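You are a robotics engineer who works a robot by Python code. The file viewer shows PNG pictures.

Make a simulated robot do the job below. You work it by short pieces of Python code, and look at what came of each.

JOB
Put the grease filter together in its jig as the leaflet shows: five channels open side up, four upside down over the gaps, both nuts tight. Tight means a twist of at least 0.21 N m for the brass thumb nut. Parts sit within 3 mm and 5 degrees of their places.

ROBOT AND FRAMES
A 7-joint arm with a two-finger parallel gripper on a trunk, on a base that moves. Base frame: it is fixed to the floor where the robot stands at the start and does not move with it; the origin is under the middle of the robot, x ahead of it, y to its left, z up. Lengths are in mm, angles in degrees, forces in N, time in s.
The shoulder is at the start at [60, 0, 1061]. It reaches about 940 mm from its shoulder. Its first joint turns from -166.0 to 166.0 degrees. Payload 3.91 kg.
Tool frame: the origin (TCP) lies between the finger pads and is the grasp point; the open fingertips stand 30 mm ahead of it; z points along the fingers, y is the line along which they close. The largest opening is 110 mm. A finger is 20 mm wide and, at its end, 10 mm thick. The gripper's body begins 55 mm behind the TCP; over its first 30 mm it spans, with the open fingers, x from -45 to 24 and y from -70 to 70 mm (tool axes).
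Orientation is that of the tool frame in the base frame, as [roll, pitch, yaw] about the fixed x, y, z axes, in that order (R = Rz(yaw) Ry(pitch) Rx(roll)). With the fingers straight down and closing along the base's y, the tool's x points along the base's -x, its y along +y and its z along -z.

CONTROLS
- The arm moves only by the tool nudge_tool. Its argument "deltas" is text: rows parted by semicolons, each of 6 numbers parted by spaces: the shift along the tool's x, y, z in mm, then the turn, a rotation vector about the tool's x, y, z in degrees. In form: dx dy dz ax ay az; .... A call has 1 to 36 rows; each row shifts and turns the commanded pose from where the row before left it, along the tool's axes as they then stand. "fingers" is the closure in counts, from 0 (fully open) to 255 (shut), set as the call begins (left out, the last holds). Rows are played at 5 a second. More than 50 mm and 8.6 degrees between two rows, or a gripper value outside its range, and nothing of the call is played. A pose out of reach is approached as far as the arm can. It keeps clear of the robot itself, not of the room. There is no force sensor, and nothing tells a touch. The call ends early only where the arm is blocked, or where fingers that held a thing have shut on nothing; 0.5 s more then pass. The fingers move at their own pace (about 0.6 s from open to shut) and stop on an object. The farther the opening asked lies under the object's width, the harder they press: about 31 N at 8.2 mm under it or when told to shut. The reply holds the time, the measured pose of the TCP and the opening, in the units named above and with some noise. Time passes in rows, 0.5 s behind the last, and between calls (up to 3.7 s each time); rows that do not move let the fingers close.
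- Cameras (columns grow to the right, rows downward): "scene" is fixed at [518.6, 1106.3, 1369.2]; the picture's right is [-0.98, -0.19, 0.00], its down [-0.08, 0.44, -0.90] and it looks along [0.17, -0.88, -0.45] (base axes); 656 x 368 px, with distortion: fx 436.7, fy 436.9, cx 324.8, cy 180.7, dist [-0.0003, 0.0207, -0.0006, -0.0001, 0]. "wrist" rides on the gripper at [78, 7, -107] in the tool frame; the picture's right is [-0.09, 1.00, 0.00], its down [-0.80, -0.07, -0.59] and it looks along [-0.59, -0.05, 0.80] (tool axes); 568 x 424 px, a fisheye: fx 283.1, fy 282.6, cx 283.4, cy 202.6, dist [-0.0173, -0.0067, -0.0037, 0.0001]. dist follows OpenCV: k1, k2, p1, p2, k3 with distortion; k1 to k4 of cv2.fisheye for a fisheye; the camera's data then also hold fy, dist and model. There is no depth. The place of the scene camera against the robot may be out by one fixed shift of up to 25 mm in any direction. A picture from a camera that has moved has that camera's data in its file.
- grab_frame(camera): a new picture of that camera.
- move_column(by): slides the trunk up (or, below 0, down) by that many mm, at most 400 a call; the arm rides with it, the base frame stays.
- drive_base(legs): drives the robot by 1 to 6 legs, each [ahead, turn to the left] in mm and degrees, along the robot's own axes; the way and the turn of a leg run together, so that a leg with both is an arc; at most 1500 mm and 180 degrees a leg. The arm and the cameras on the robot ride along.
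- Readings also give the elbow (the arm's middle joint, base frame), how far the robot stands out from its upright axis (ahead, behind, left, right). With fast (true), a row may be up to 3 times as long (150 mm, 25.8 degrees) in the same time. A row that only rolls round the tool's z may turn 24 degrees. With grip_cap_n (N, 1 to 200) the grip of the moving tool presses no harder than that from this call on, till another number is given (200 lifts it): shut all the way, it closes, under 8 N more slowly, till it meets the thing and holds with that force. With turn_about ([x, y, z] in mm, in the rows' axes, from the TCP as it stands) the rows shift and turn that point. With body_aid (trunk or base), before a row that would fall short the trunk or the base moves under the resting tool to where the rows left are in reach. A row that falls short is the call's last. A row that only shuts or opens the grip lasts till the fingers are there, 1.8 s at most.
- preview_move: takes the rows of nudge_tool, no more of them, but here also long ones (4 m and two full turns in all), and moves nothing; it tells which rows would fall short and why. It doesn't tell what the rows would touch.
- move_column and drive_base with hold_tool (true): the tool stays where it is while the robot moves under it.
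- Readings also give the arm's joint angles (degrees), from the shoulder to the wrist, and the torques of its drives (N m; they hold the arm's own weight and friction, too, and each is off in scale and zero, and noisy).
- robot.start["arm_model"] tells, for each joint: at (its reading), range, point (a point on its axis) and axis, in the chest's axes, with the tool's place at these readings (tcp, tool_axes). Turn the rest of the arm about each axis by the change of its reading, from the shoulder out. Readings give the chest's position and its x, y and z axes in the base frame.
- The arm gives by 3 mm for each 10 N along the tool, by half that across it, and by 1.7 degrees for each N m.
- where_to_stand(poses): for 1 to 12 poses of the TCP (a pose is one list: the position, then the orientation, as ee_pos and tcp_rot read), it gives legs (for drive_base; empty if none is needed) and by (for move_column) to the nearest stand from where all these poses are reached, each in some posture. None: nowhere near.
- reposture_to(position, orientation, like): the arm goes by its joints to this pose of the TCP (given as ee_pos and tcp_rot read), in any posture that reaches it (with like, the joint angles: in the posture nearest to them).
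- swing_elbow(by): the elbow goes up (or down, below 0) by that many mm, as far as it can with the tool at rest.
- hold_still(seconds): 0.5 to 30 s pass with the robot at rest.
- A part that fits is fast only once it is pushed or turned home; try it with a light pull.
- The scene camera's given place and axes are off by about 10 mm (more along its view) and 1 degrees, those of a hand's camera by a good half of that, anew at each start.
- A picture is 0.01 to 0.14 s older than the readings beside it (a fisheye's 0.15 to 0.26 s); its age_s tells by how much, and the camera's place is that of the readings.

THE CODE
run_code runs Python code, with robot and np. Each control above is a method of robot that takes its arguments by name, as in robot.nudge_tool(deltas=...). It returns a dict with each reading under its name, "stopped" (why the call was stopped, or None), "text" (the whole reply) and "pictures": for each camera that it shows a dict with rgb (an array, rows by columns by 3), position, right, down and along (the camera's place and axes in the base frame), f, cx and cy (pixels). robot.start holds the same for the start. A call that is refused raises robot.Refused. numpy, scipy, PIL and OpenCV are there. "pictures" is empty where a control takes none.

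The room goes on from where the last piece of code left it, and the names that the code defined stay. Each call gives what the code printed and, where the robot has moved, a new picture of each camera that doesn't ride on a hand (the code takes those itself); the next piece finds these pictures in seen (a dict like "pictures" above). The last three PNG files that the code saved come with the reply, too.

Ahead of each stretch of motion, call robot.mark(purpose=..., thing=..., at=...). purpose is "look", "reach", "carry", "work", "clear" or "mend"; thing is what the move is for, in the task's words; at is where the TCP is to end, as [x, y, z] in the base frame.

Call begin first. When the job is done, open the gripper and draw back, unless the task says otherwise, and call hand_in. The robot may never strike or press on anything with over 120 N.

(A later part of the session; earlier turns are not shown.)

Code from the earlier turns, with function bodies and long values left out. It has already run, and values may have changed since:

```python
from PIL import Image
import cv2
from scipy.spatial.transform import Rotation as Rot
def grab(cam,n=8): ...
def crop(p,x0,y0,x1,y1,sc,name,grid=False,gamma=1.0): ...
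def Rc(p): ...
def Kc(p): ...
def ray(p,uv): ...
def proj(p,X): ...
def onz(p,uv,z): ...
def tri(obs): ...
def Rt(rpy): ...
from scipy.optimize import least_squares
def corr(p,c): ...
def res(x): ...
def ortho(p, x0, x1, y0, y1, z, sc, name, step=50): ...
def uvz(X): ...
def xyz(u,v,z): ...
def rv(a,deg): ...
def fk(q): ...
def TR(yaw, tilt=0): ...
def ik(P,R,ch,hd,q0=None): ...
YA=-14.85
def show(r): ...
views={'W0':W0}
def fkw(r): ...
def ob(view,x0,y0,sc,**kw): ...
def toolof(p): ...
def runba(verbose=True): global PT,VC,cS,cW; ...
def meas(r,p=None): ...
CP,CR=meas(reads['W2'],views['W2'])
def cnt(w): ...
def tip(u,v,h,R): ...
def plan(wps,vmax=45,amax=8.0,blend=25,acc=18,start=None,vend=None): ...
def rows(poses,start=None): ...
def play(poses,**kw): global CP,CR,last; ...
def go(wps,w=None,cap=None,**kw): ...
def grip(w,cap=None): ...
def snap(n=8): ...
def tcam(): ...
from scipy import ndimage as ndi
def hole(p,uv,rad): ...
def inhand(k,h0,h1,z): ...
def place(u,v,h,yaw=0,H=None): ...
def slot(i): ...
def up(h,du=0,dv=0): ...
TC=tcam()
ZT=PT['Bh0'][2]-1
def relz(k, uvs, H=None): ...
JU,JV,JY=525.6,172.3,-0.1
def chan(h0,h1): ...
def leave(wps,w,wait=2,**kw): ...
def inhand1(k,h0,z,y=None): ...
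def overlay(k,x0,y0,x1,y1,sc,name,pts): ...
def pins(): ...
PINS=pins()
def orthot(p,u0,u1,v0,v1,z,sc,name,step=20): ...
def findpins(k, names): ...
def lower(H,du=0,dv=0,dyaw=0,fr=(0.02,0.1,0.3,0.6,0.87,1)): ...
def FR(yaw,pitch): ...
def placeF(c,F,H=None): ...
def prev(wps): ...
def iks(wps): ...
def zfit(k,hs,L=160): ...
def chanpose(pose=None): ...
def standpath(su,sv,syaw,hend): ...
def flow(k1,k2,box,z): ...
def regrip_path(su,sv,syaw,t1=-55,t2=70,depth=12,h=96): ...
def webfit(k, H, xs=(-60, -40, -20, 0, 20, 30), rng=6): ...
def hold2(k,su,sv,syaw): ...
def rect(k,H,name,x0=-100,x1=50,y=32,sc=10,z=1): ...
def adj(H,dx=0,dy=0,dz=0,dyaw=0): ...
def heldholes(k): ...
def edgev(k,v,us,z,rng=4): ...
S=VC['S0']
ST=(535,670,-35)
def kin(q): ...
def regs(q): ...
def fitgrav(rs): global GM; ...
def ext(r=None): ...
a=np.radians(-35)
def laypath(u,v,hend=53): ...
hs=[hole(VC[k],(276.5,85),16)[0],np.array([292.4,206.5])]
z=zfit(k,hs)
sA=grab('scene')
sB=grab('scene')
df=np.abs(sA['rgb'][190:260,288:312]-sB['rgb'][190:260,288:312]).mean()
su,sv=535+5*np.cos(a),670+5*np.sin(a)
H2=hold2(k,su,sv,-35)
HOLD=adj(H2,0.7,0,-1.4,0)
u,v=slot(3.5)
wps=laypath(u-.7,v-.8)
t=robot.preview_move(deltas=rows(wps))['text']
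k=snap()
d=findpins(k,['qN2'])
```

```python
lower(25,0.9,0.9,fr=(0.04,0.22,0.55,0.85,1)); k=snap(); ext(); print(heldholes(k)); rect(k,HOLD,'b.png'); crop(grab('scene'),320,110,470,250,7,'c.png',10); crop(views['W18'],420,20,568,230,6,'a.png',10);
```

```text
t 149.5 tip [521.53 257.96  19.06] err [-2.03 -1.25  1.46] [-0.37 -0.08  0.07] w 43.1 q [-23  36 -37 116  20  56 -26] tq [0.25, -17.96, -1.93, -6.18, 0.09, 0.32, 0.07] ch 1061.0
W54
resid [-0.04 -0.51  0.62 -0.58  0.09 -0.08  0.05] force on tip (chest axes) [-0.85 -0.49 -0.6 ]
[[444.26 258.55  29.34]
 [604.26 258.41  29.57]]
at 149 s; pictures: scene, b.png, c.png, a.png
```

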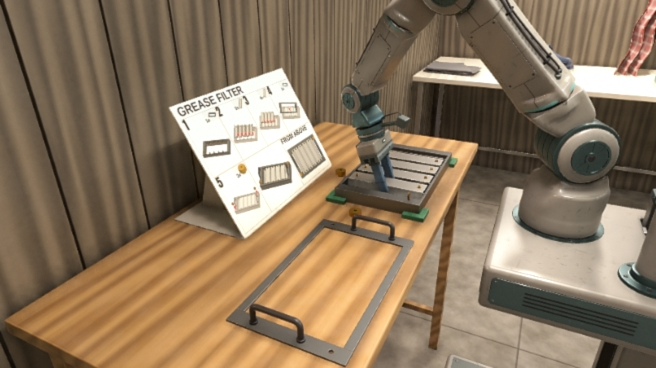

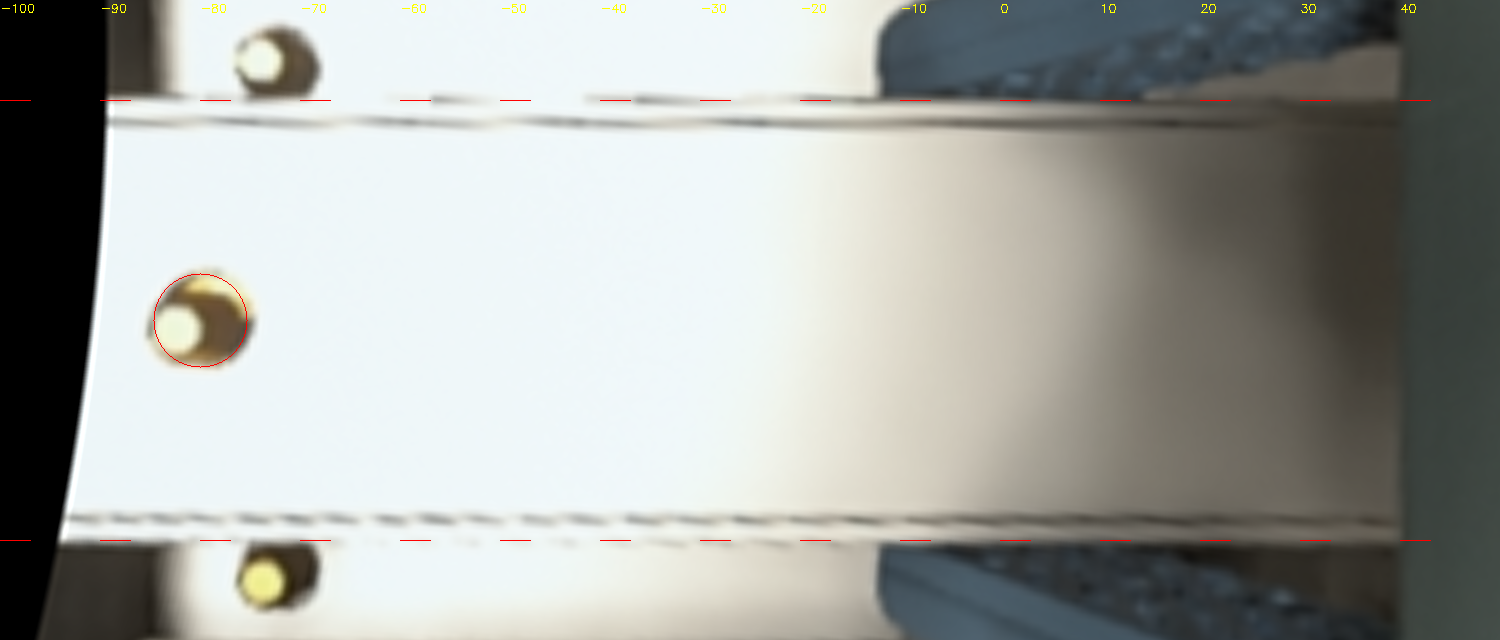

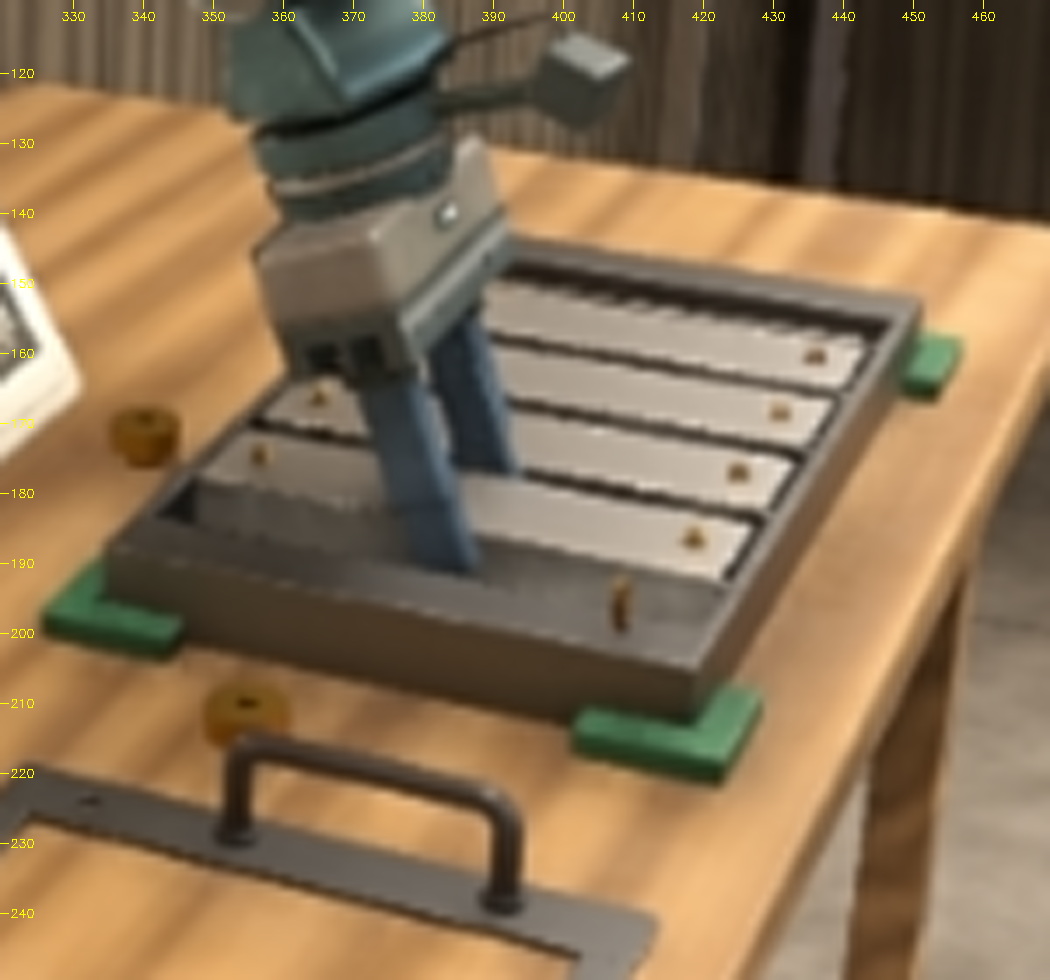

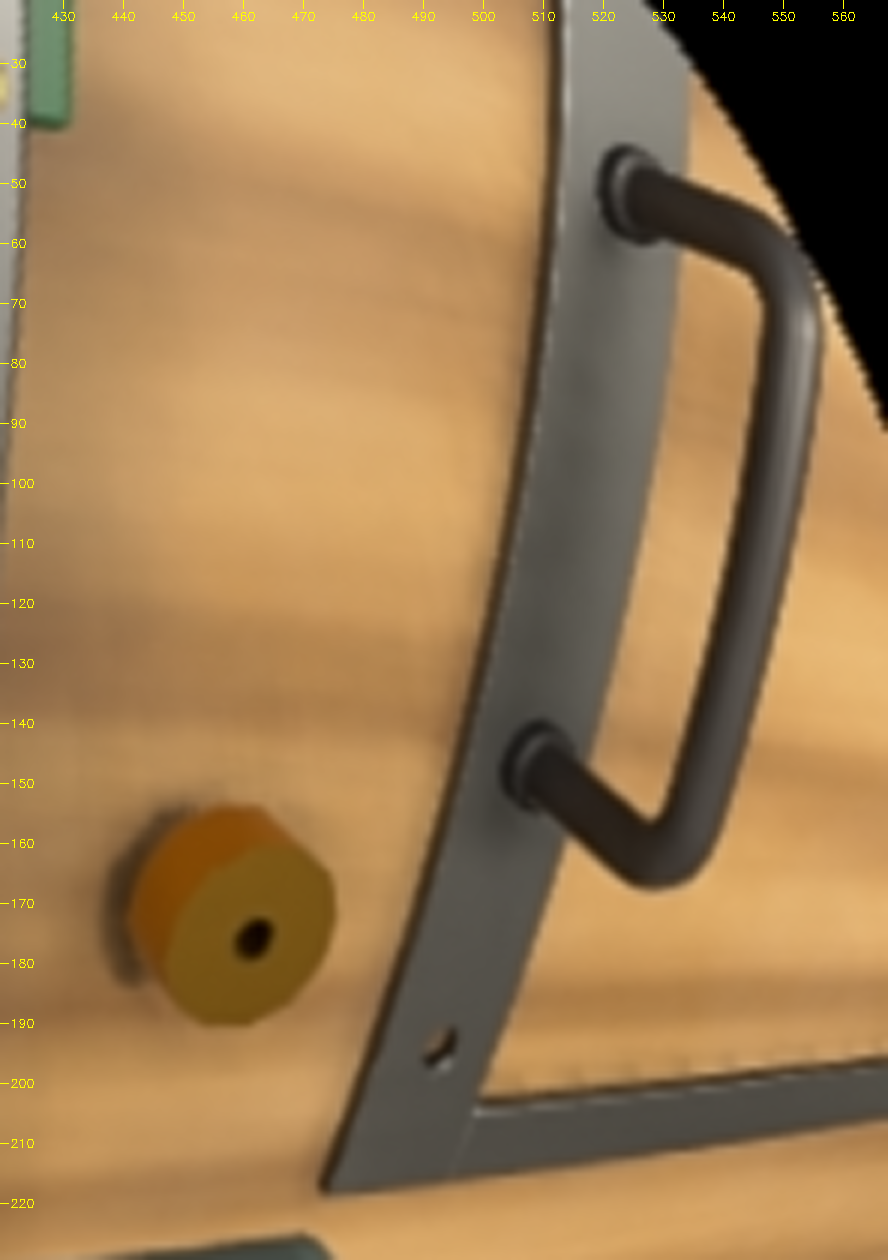

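```python
L=uvz(onz(S,[(300.2,339.7),(253,321)],ZT+4.5)); print(L)
LY=np.degrees(np.arctan2(*(uvz(PT['lNR']+PT['lFR']-PT['lNL']-PT['lFL'])[:2]*[1,-1]))); print('lid yaw',LY)
g=np.array([L[0,0]+4,778.2]); R=TR(YA+LY,0)
robot.mark(purpose='clear',thing='ninth channel',at=list(up(30)[0]))
grip(49)
robot.mark(purpose='reach',thing='lid (top frame), by its handle',at=list(tip(*g,8,R)[0]))
go([up(62),tip(*g,84,R),tip(*g,55,R)],blend=20,vend=12); k=snap(); overlay(k,0,0,568,300,3,'a.png',[PT[n] for n in PT if n[0]=='l']+[xyz(*x) for x in L]); crop(grab('scene'),320,110,470,220,7,'c.png',10);
```

```text
[[480.52 780.01 862.68]
 [566.51 778.69 862.68]]
lid yaw -0.060314934568293045
t 150.2 tip [522.75 258.29  19.01] err [-0.77 -1.1   1.39] [-0.04 -0.   -0.  ] w 49.4 q [-23  36 -37 115  21  57 -26] tq [0.15, -17.42, -2.0, -6.01, -0.02, 0.45, -0.01] ch 1061.1
t 153.9 tip [482.94 777.57  55.66] err [-1.57 -0.49  0.65] [-0.27  0.03 -0.05] w 49.4 q [-74  44 -30  86  24  57  38] tq [0.74, -23.2, -2.04, -7.77, 0.22, 0.0, 0.02] ch 1061.0
W55
at 154 s; pictures: scene, a.png, c.png
```

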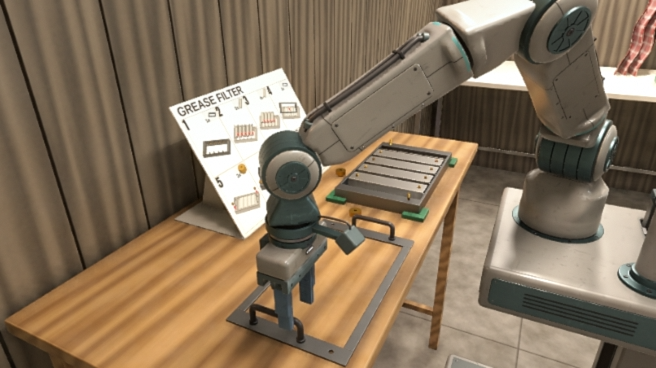

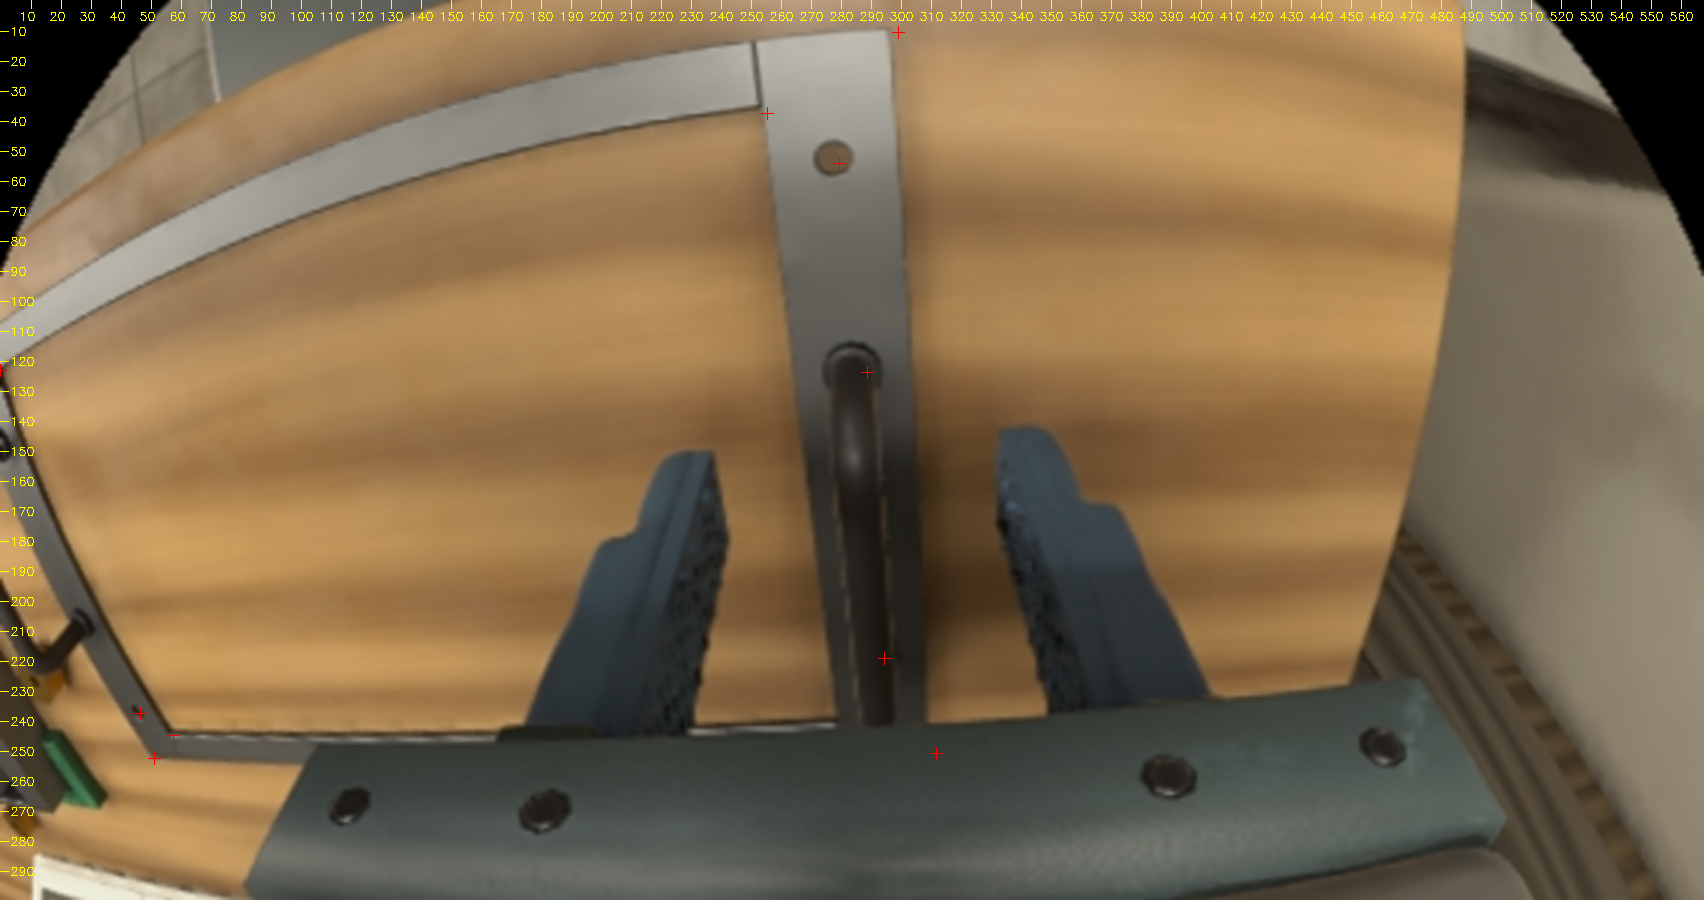

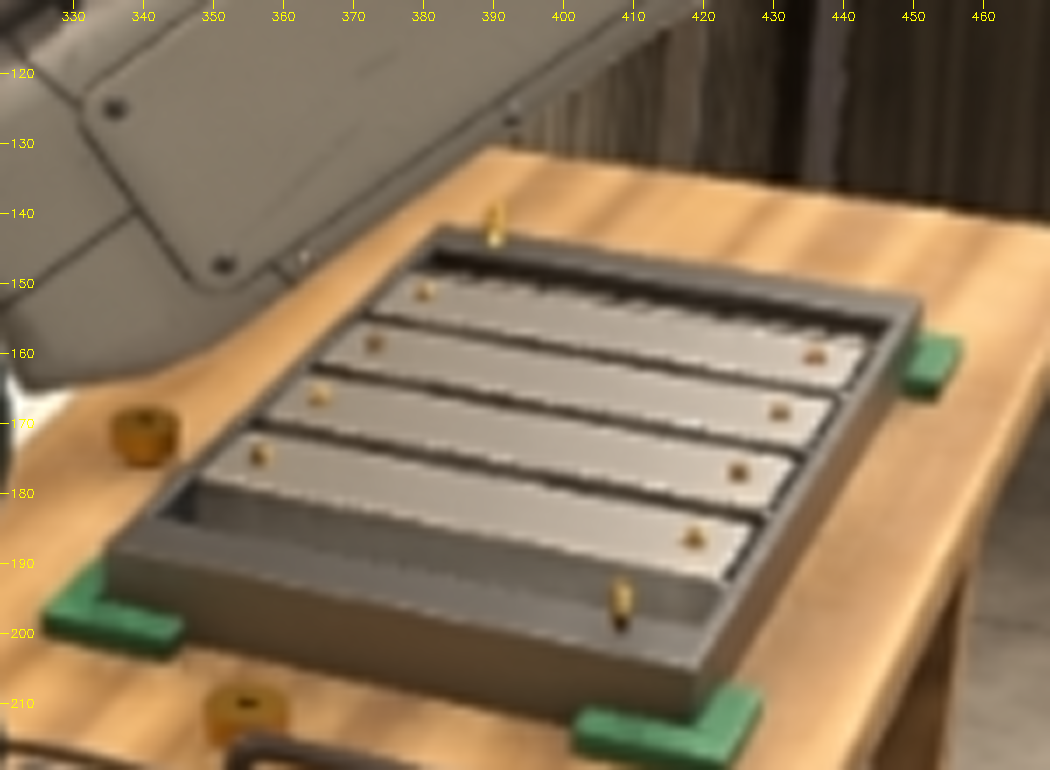

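```python
p=VC[k]; hh=uvz(onz(p,[(277.3,52.3),(283.7,122.7),(45,236)],ZT+3)); print(hh, hole(p,(277.3,52.3),10))
g=np.array([hh[1,0]+3.5+1,(hh[0,1]+hh[1,1])/2+.4]); print(g)
go([tip(*g,8,R)],w=24,acc=10,vend=8); ext()
grip(0); k=snap(); ext(); crop(views[k],0,0,420,300,4,'a.png',20); crop(grab('scene'),215,240,375,368,7,'c.png',10);
```

```text
[[429.68 776.53 861.18]
 [480.07 776.54 861.18]
 [578.35 456.88 861.18]] (array([277.37,  52.37]), np.float64(11.75), np.float64(10.75))
[484.57 776.93]
t 155.2 tip [483.87 776.35   8.97] err [-0.7  -0.45  0.97] [-0.24  0.01 -0.11] w 24.2 q [-73  47 -28  88  26  52  37] tq [0.57, -23.87, -1.99, -7.33, 0.19, -0.02, 0.02] ch 1061.0
resid [ 0.28 -0.35  0.51  0.01  0.02 -0.05 -0.02] force on tip (chest axes) [ 0.   -0.22 -0.07]
t 155.8 tip [483.98 776.6    8.78] err [-0.6  -0.2   0.78] [-0.25 -0.   -0.09] w 12.4 q [-73  47 -28  88  26  52  37] tq [-0.23, -22.95, -2.1, -7.32, 0.22, 0.04, 0.04] ch 1061.0
W56
resid [-0.52  0.59  0.41  0.01  0.05  0.01  0.  ] force on tip (chest axes) [ 0.37 -0.42  0.96]
at 156 s; pictures: scene, a.png, c.png
```

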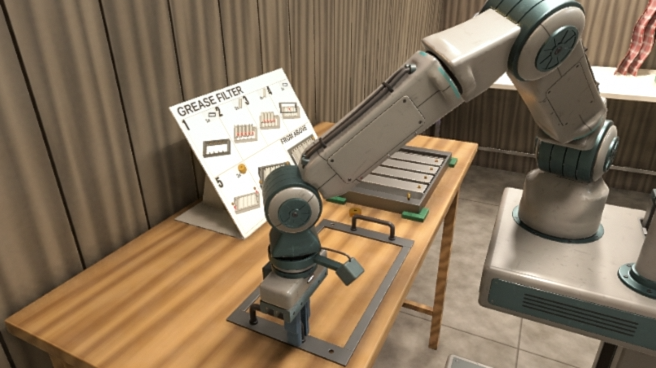

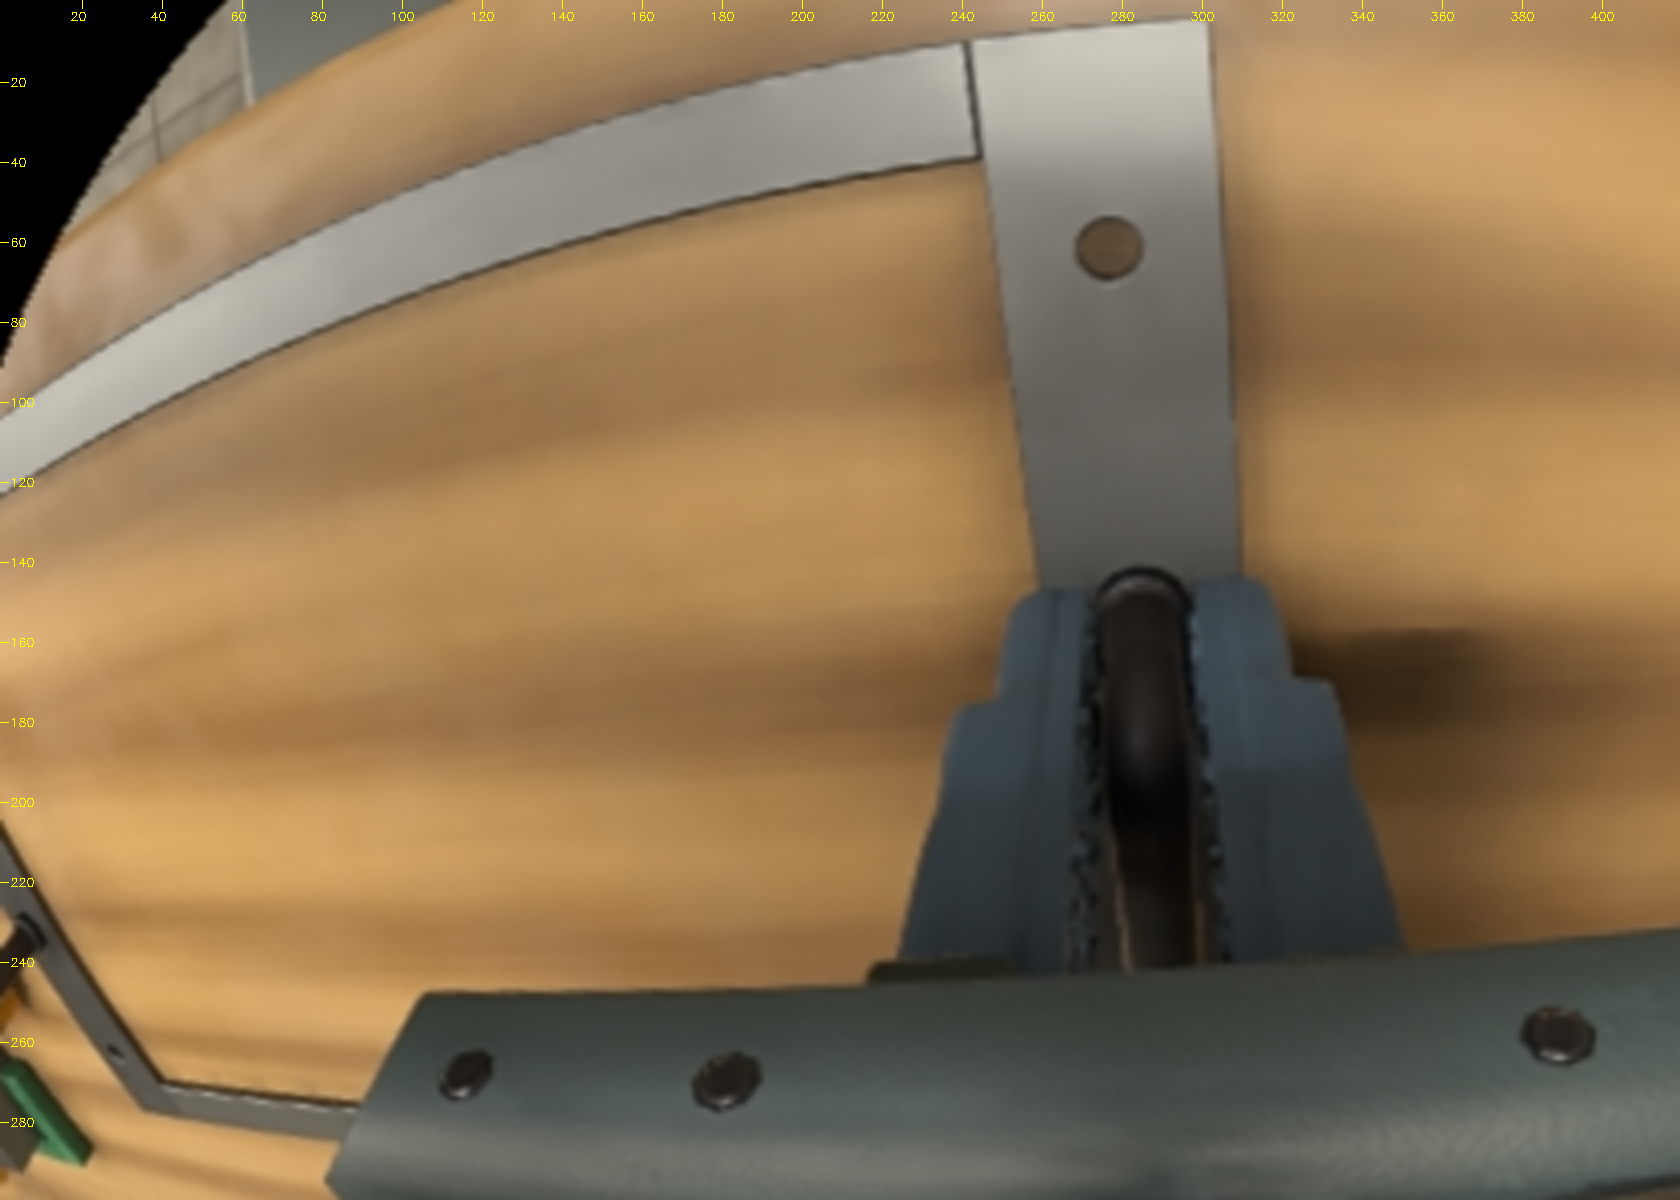

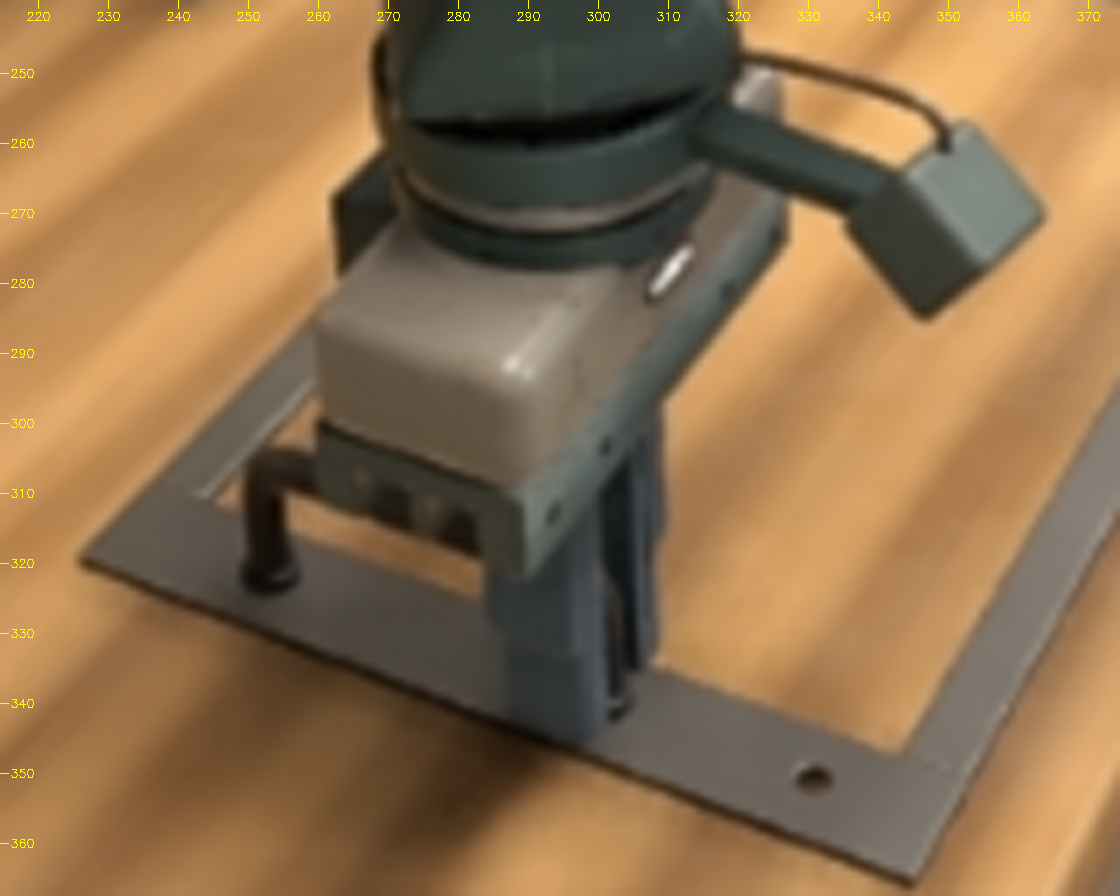

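```python
w=grab('wrist'); crop(w,240,125,335,245,10,'a.png',10,0.55); crop(grab('scene',20),275,305,325,355,20,'b.png',10,0.55); crop(views['W44'],360,110,430,190,12,'c.png',10,0.55)
print(np.abs(w['rgb']-views['W56']['rgb'])[140:240,240:335].mean()); print(proj(TC,[[10,-6.2,30],[10,6.2,30],[10,-6.2,0],[10,6.2,0]]))
```

```text
1.3583992
[[272.66 145.84]
 [296.22 144.13]
 [270.67 174.93]
 [299.19 172.94]]
at 156 s; pictures: a.png, b.png, c.png
```

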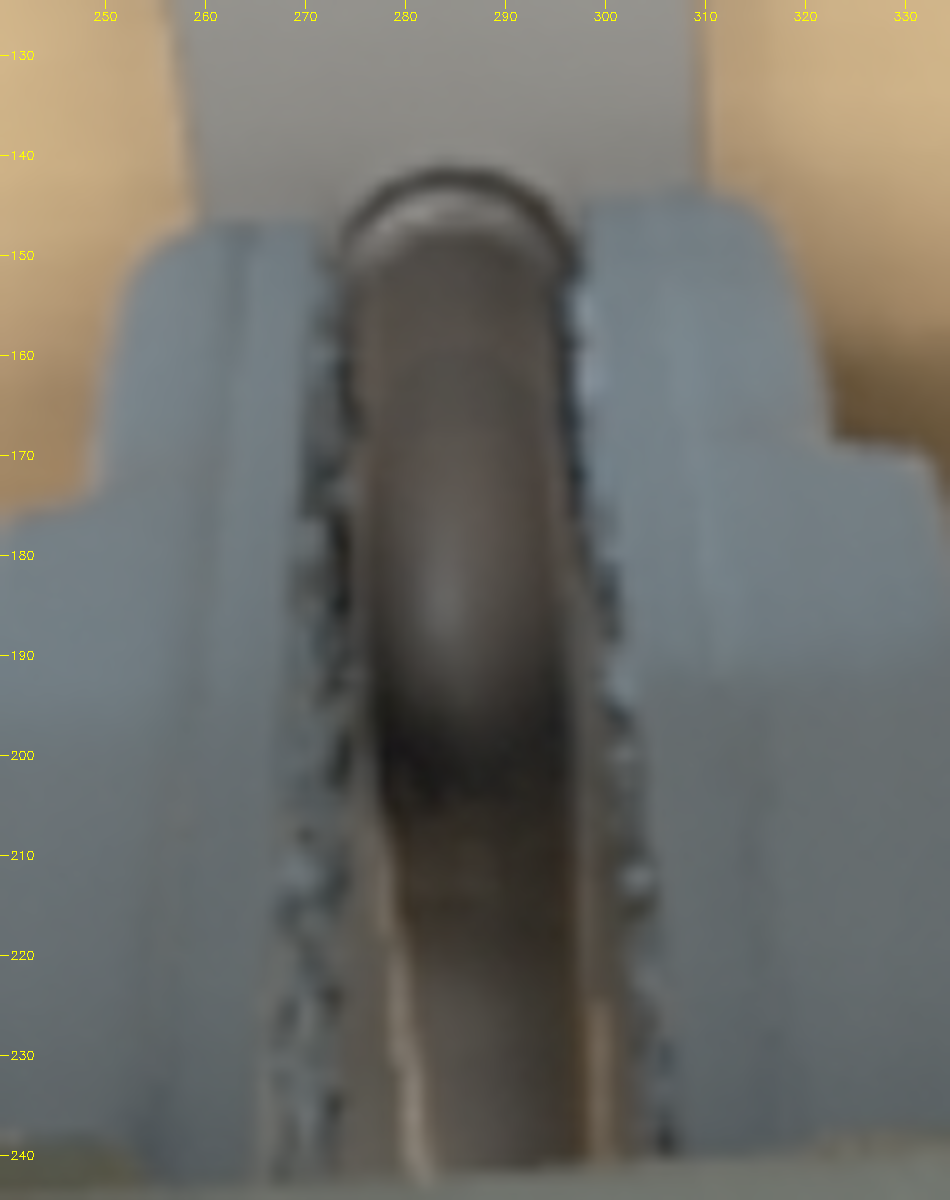

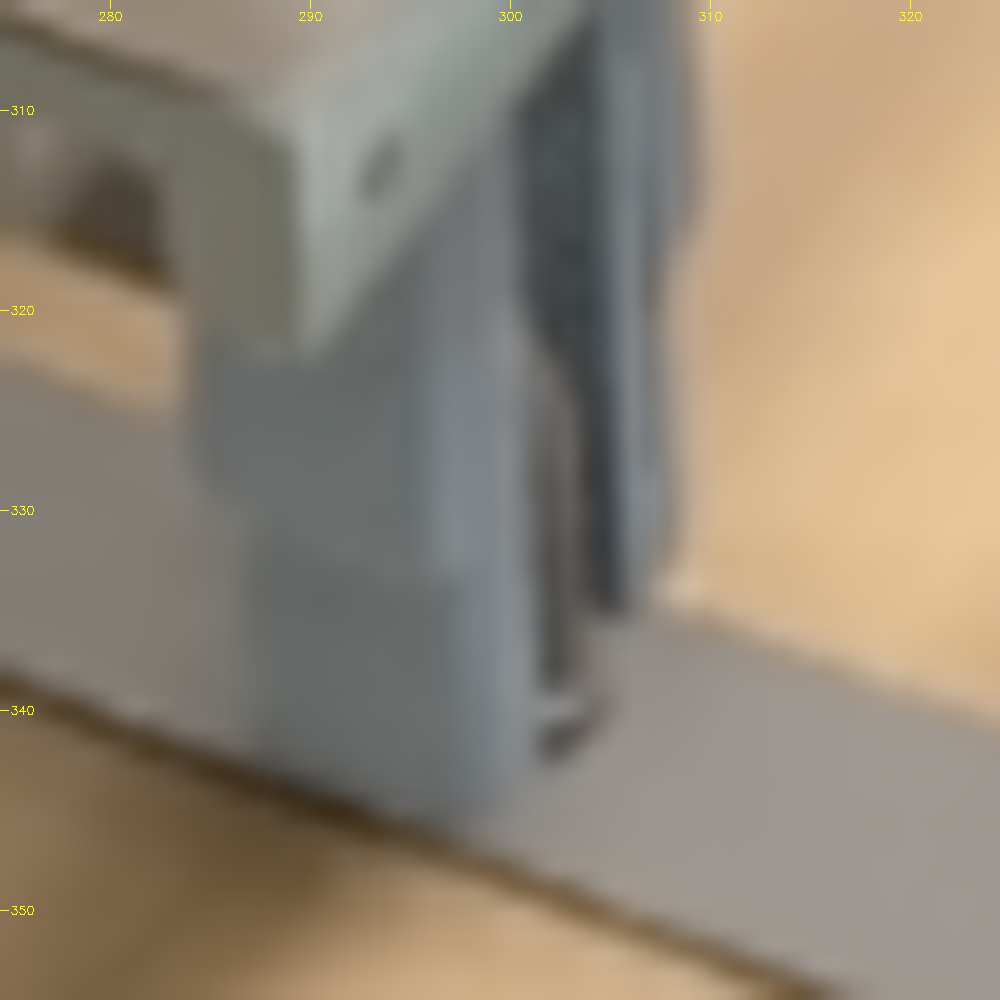

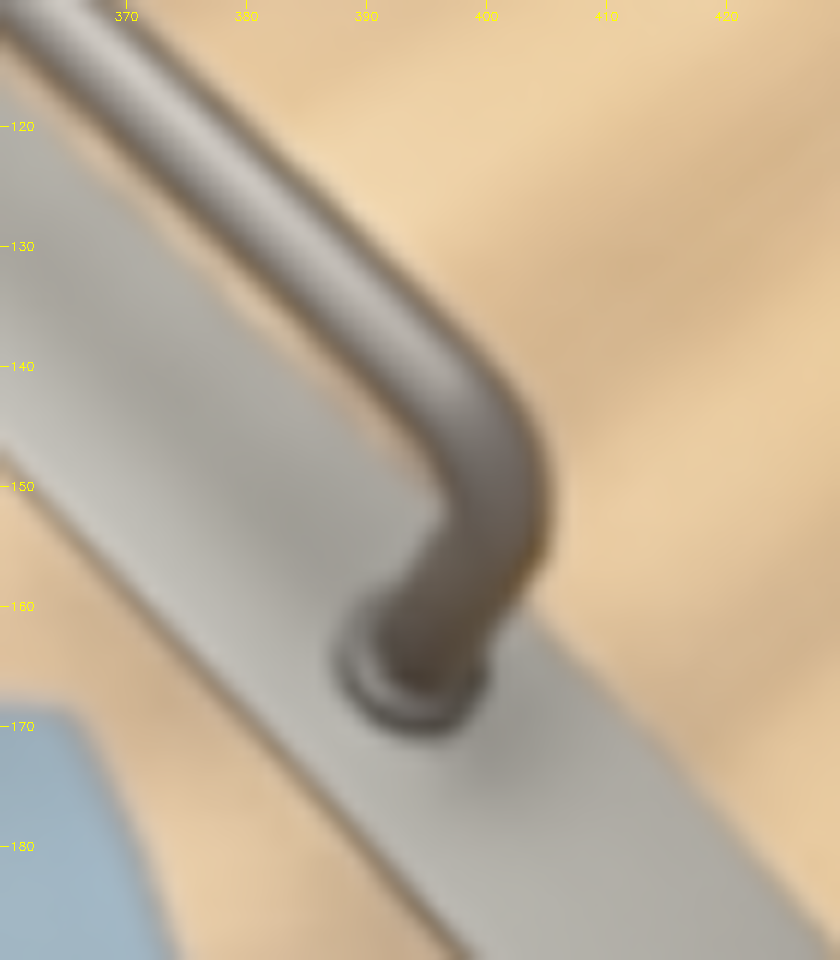

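```python
robot.mark(purpose='mend',thing='lid (top frame), by its handle',at=list(up(3)[0]))
grip(19); play([up(3)]); grip(0); k=snap(); ext(); crop(views[k],240,125,335,245,8,'a.png',10,0.55);
```

```text
t 156.6 tip [484.4  775.63   8.89] err [-0.16 -1.17  0.89] [-0.24  0.01 -0.18] w 19.3 q [-72  47 -28  88  26  52  37] tq [0.28, -23.59, -2.07, -7.42, 0.16, 0.05, 0.05] ch 1061.0
t 157.3 tip [483.53 776.49  10.56] err [-1.03 -0.31 -0.44] [-0.25  0.03 -0.06] w 19.3 q [-73  47 -28  88  26  52  37] tq [-0.48, -24.09, -2.49, -7.02, 0.09, 0.11, 0.1] ch 1061.0
t 157.8 tip [483.88 776.54  11.71] err [-0.67 -0.26  0.71] [-0.26  0.03 -0.08] w 9.7 q [-73  47 -28  88  26  52  37] tq [0.36, -22.97, -2.62, -7.29, 0.08, -0.01, 0.03] ch 1061.0
W57
resid [ 0.07  0.54 -0.13  0.07 -0.09 -0.04 -0.01] force on tip (chest axes) [-0.34  0.14  0.75]
at 158 s; pictures: scene, a.png
```

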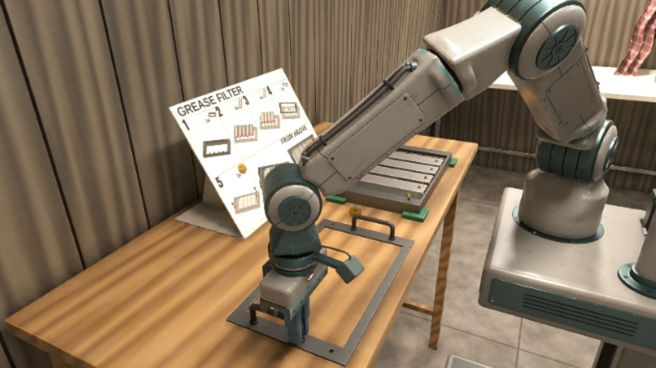

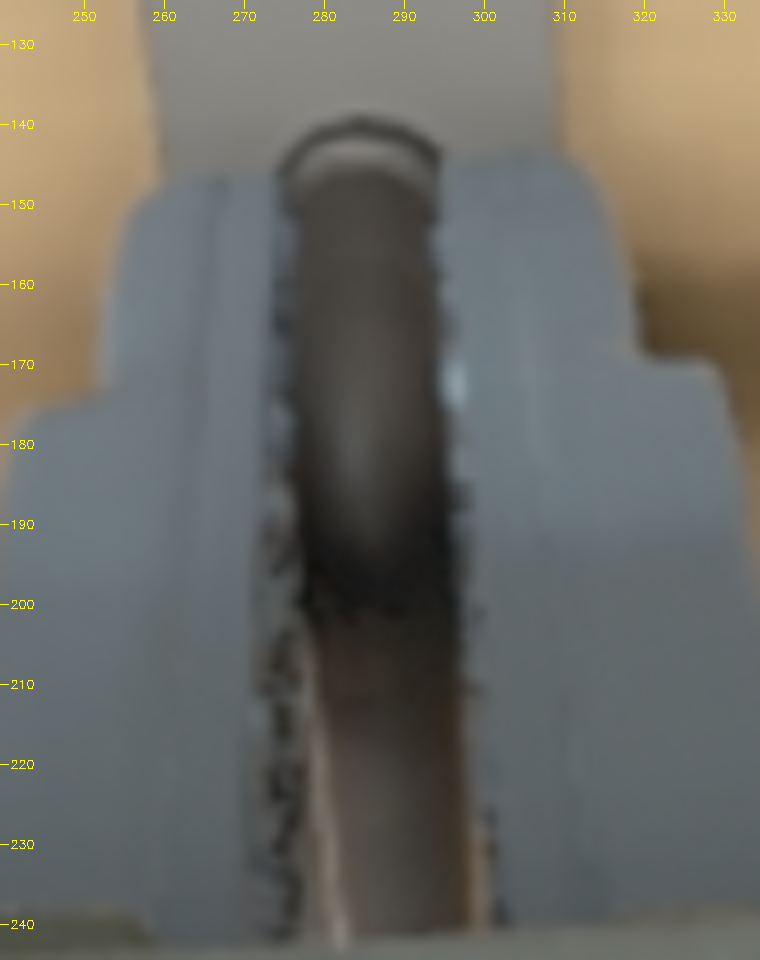

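```python
robot.mark(purpose='carry',thing='lid (top frame)',at=list(tip(505,333,42,CR)[0]))
go([up(30)],acc=6,vend=6); k=snap(); ext(); crop(views[k],0,0,420,300,4,'a.png',20); S5=grab('scene'); crop(S5,200,180,440,368,6,'c.png',10);
```

```text
t 159.8 tip [483.93 776.95  41.44] err [-0.58  0.04  0.44] [-0.02  0.12 -0.11] w 10.1 q [-73  44 -29  87  24  55  38] tq [-0.26, -24.53, -2.8, -8.22, -0.34, 0.47, 0.14] ch 1061.0
W58
resid [-0.55 -1.18 -0.39 -0.63 -0.51  0.44  0.07] force on tip (chest axes) [ 0.77  2.19 -3.54]
at 160 s; pictures: scene, a.png, c.png
```

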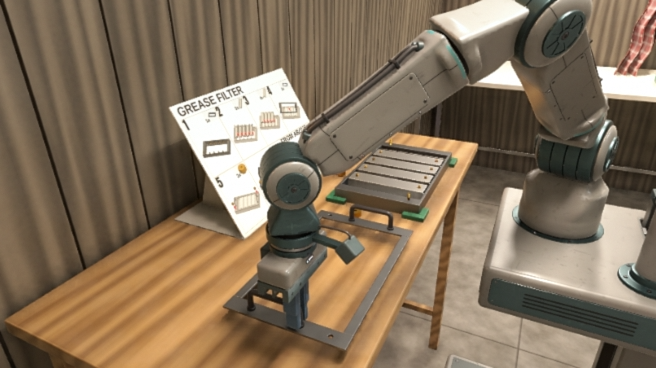

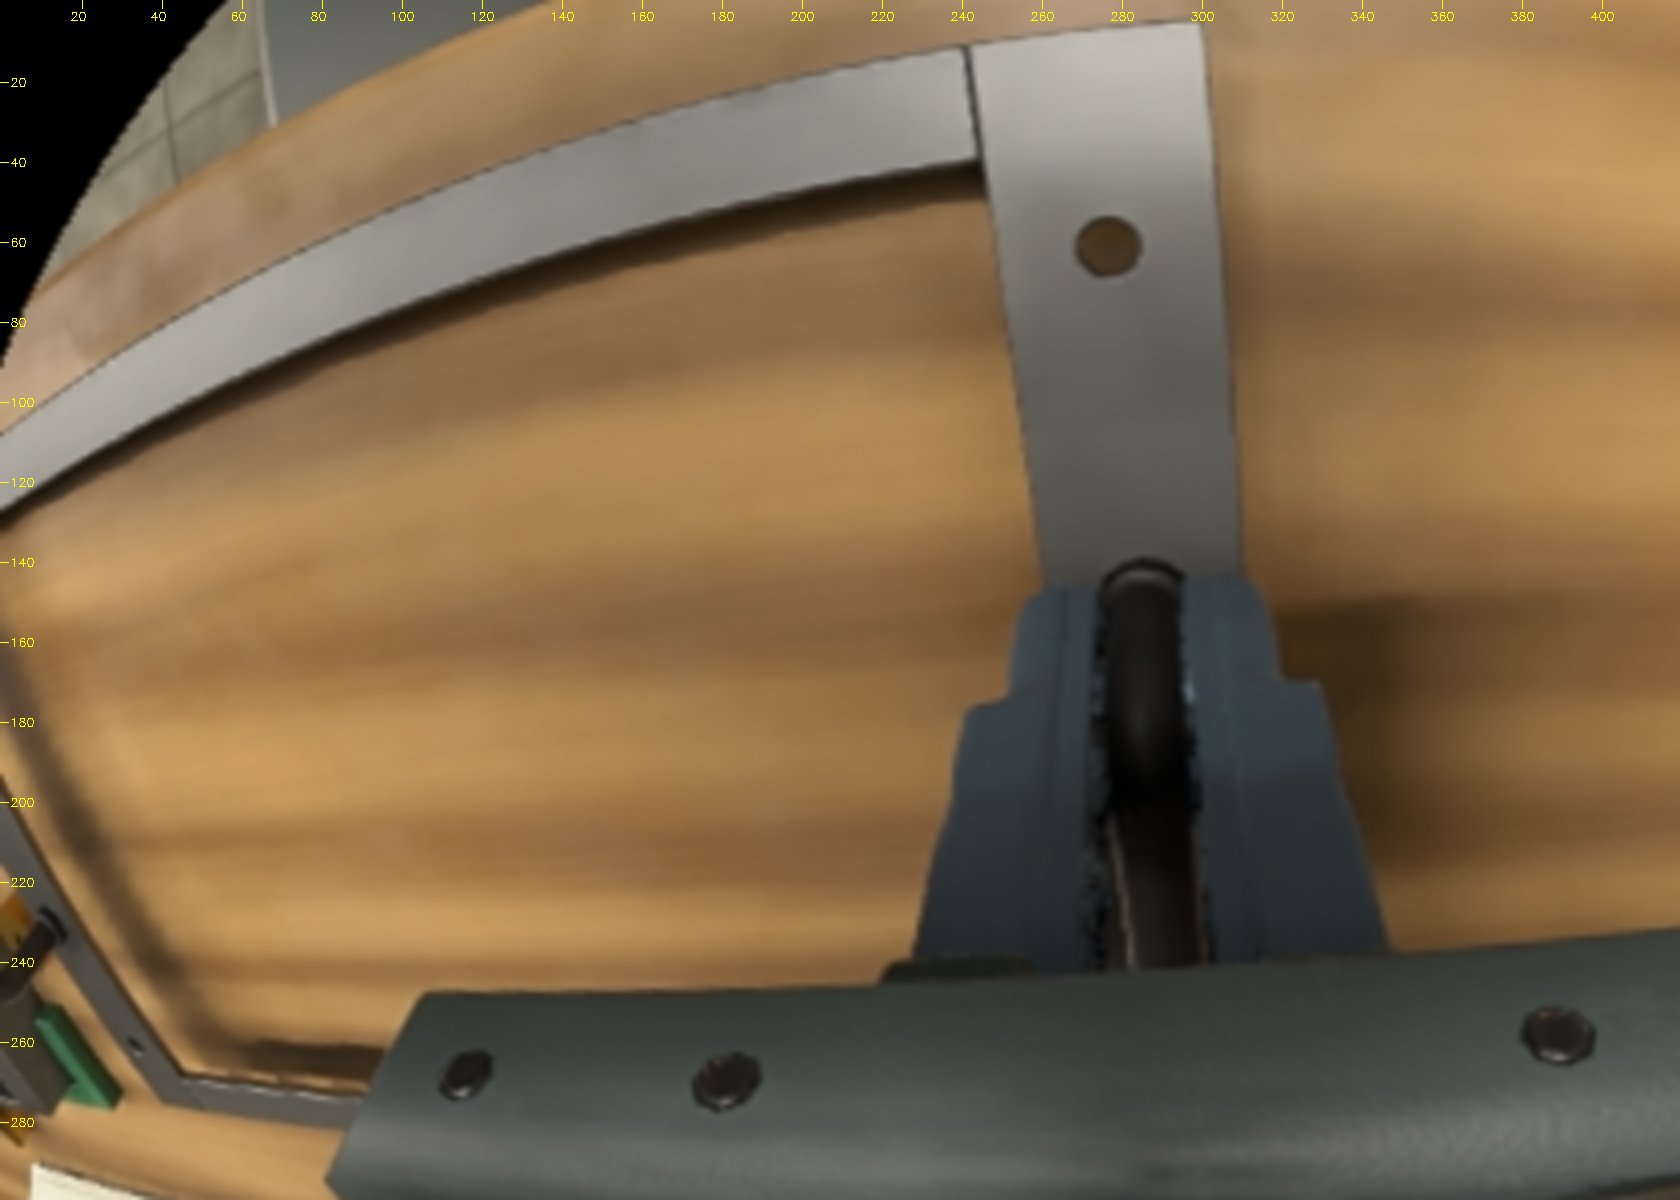

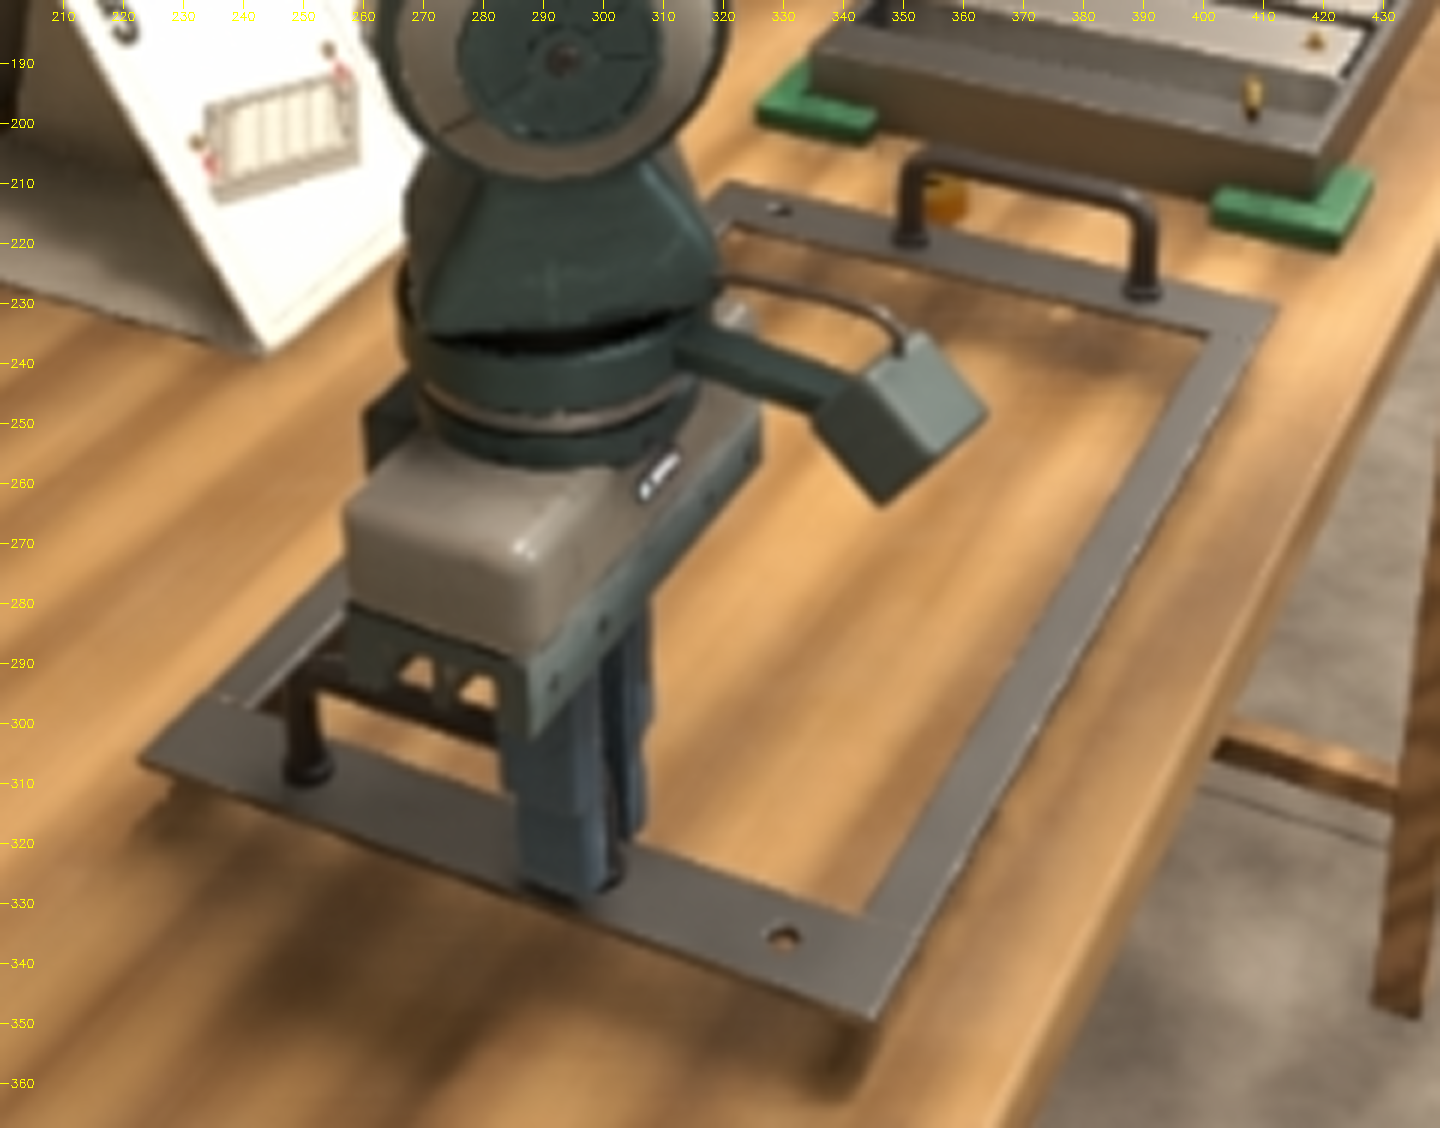

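```python
def edgefit(p,c0,F0,edges,pts=[],rng=3.5,it=4,name=None,prior=(3,1.)):
    img=p['rgb']; x=np.zeros(6)
    def T(x,M): return c0+x[:3]+M@(Rot.from_rotvec(np.radians(x[3:])).as_matrix()@F0).T
    M=[];D=[]
    for a,b in edges:
        a,b=np.array(a,float),np.array(b,float); n=max(2,int(np.linalg.norm(b-a)/8)); M+=list(np.linspace(a,b,n)); D+=[(b-a)/np.linalg.norm(b-a)]*n
    M=np.array(M);D=np.array(D)
    for i in range(it):
        uv=proj(p,T(x,M)); t=proj(p,T(x,M+D))-uv; t/=np.linalg.norm(t,axis=1)[:,None]; n=np.c_[-t[:,1],t[:,0]]; ss=np.arange(-rng,rng+.01,.1)*(1 if i<2 else .5)
        ok=(uv[:,0]>4)&(uv[:,1]>3)&(np.hypot(uv[:,0]-283,uv[:,1]-203)<298); tg=uv.copy()
        for j in np.nonzero(ok)[0]:
            prof=0
            for e in (-2,-1,0,1,2):
                q=uv[j]+e*t[j]+ss[:,None]*n[j]; prof=prof+np.array([ndi.map_coordinates(img[...,c],[q[:,1],q[:,0]],order=1,mode='nearest') for c in range(3)])
            g=np.linalg.norm(ndi.gaussian_filter1d(prof,5 if i<2 else 10,axis=1,order=1,mode='nearest'),axis=0); tg[j]=uv[j]+ss[g.argmax()]*n[j]
        def f(x):
            r=[((proj(p,T(x,M))-tg)*n).sum(1)[ok]/.4,x[:3]/prior[0],x[3:]/prior[1]]
            for cam,m,u in pts: r.append((proj(cam,T(x,np.array([m],float)))[0]-u)/.4)
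            return np.concatenate(r)
        o=least_squares(f,x,loss='soft_l1'); x=o.x
    print('fit',uvz(x[:3]),uvz(x[3:]),'rms',np.sqrt(np.mean(o.fun**2))*.4,'pts',o.fun[ok.sum()+6:]*.4)
    if name:
        a=crop(p,0,0,420,310,4,name,20)
        for u,v in proj(p,T(x,M))[ok]: cv2.circle(a,(int((u+.5)*4),int((v+.5)*4)),1,(255,0,0),-1)
        Image.fromarray(a).save(name)
    return c0+x[:3],Rot.from_rotvec(np.radians(x[3:])).as_matrix()@F0
LE=[((-104,170,0),(-104,-60,0)),((-88,142,0),(-88,-90,0)),((-100,174,0),(-38,174,0)),((-84,146,0),(-38,146,0)),((104,-170,0),(104,-40,0)),((45,-174,0),(100,-174,0))]
def lidfit(k,H,pts,name=None):
    P,R=toolof(views[k]); c,F=edgefit(VC[k],P+R@H[0],R@H[1],LE,pts,name=name,prior=(5,2)); print('holes',uvz(c+F@[-75,160,0])-[0,0,ZT],uvz(c+F@[75,-160,0])-[0,0,ZT]); return R.T@(c-P),R.T@F
P,R=toolof(views[k]); H0=(R.T@(xyz(505,617,ZT+32)-P),R.T@FR(0,0))
pts=[(VC[k],(-75,160,0),(276.5,61)),(VC[k],(75,-160,0),(33.4,261)),(VC[k],(88,-146,0),(45.3,268.3))]
HL=lidfit(k,H0,pts,'a.png'); HL=lidfit(k,HL,pts,'a.png')
print(uvz(Rot.from_matrix(R@HL[1]@FR(0,0).T).as_rotvec(degrees=True)))
M=np.array([(-104,174,0),(104,174,0),(-104,-174,0),(104,-174,0),(-75,160,0),(75,-160,0.)])
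print(proj(S,P+R@HL[0]+M@(R@HL[1]).T)-[(345,348.7),(222.5,305.8),(412.7,231),(321,209.5),(330.3,335.5),(329.3,214.2)])
```

```text
fit [ 2.76  0.95 -6.48] [ 0.39 -1.79  0.78] rms 0.542292108323036 pts [ 0.22 -2.03  0.6  -0.44 -0.5   0.45]
holes [430.6  776.92  24.23] [584.92 458.99  26.8 ]
fit [-0.    0.   -0.07] [ 0.   -0.04  0.  ] rms 0.535170072574802 pts [ 0.23 -2.08  0.61 -0.45 -0.49  0.45]
holes [430.59 776.92  24.1 ] [584.92 458.99  26.78]
[ 0.39 -1.83  0.78]
[[ 0.94  5.16]
 [ 1.13  0.33]
 [ 0.03  1.03]
 [-0.13 -1.34]
 [ 0.87  4.16]
 [ 0.79 -0.06]]
at 160 s; pictures: a.png
```

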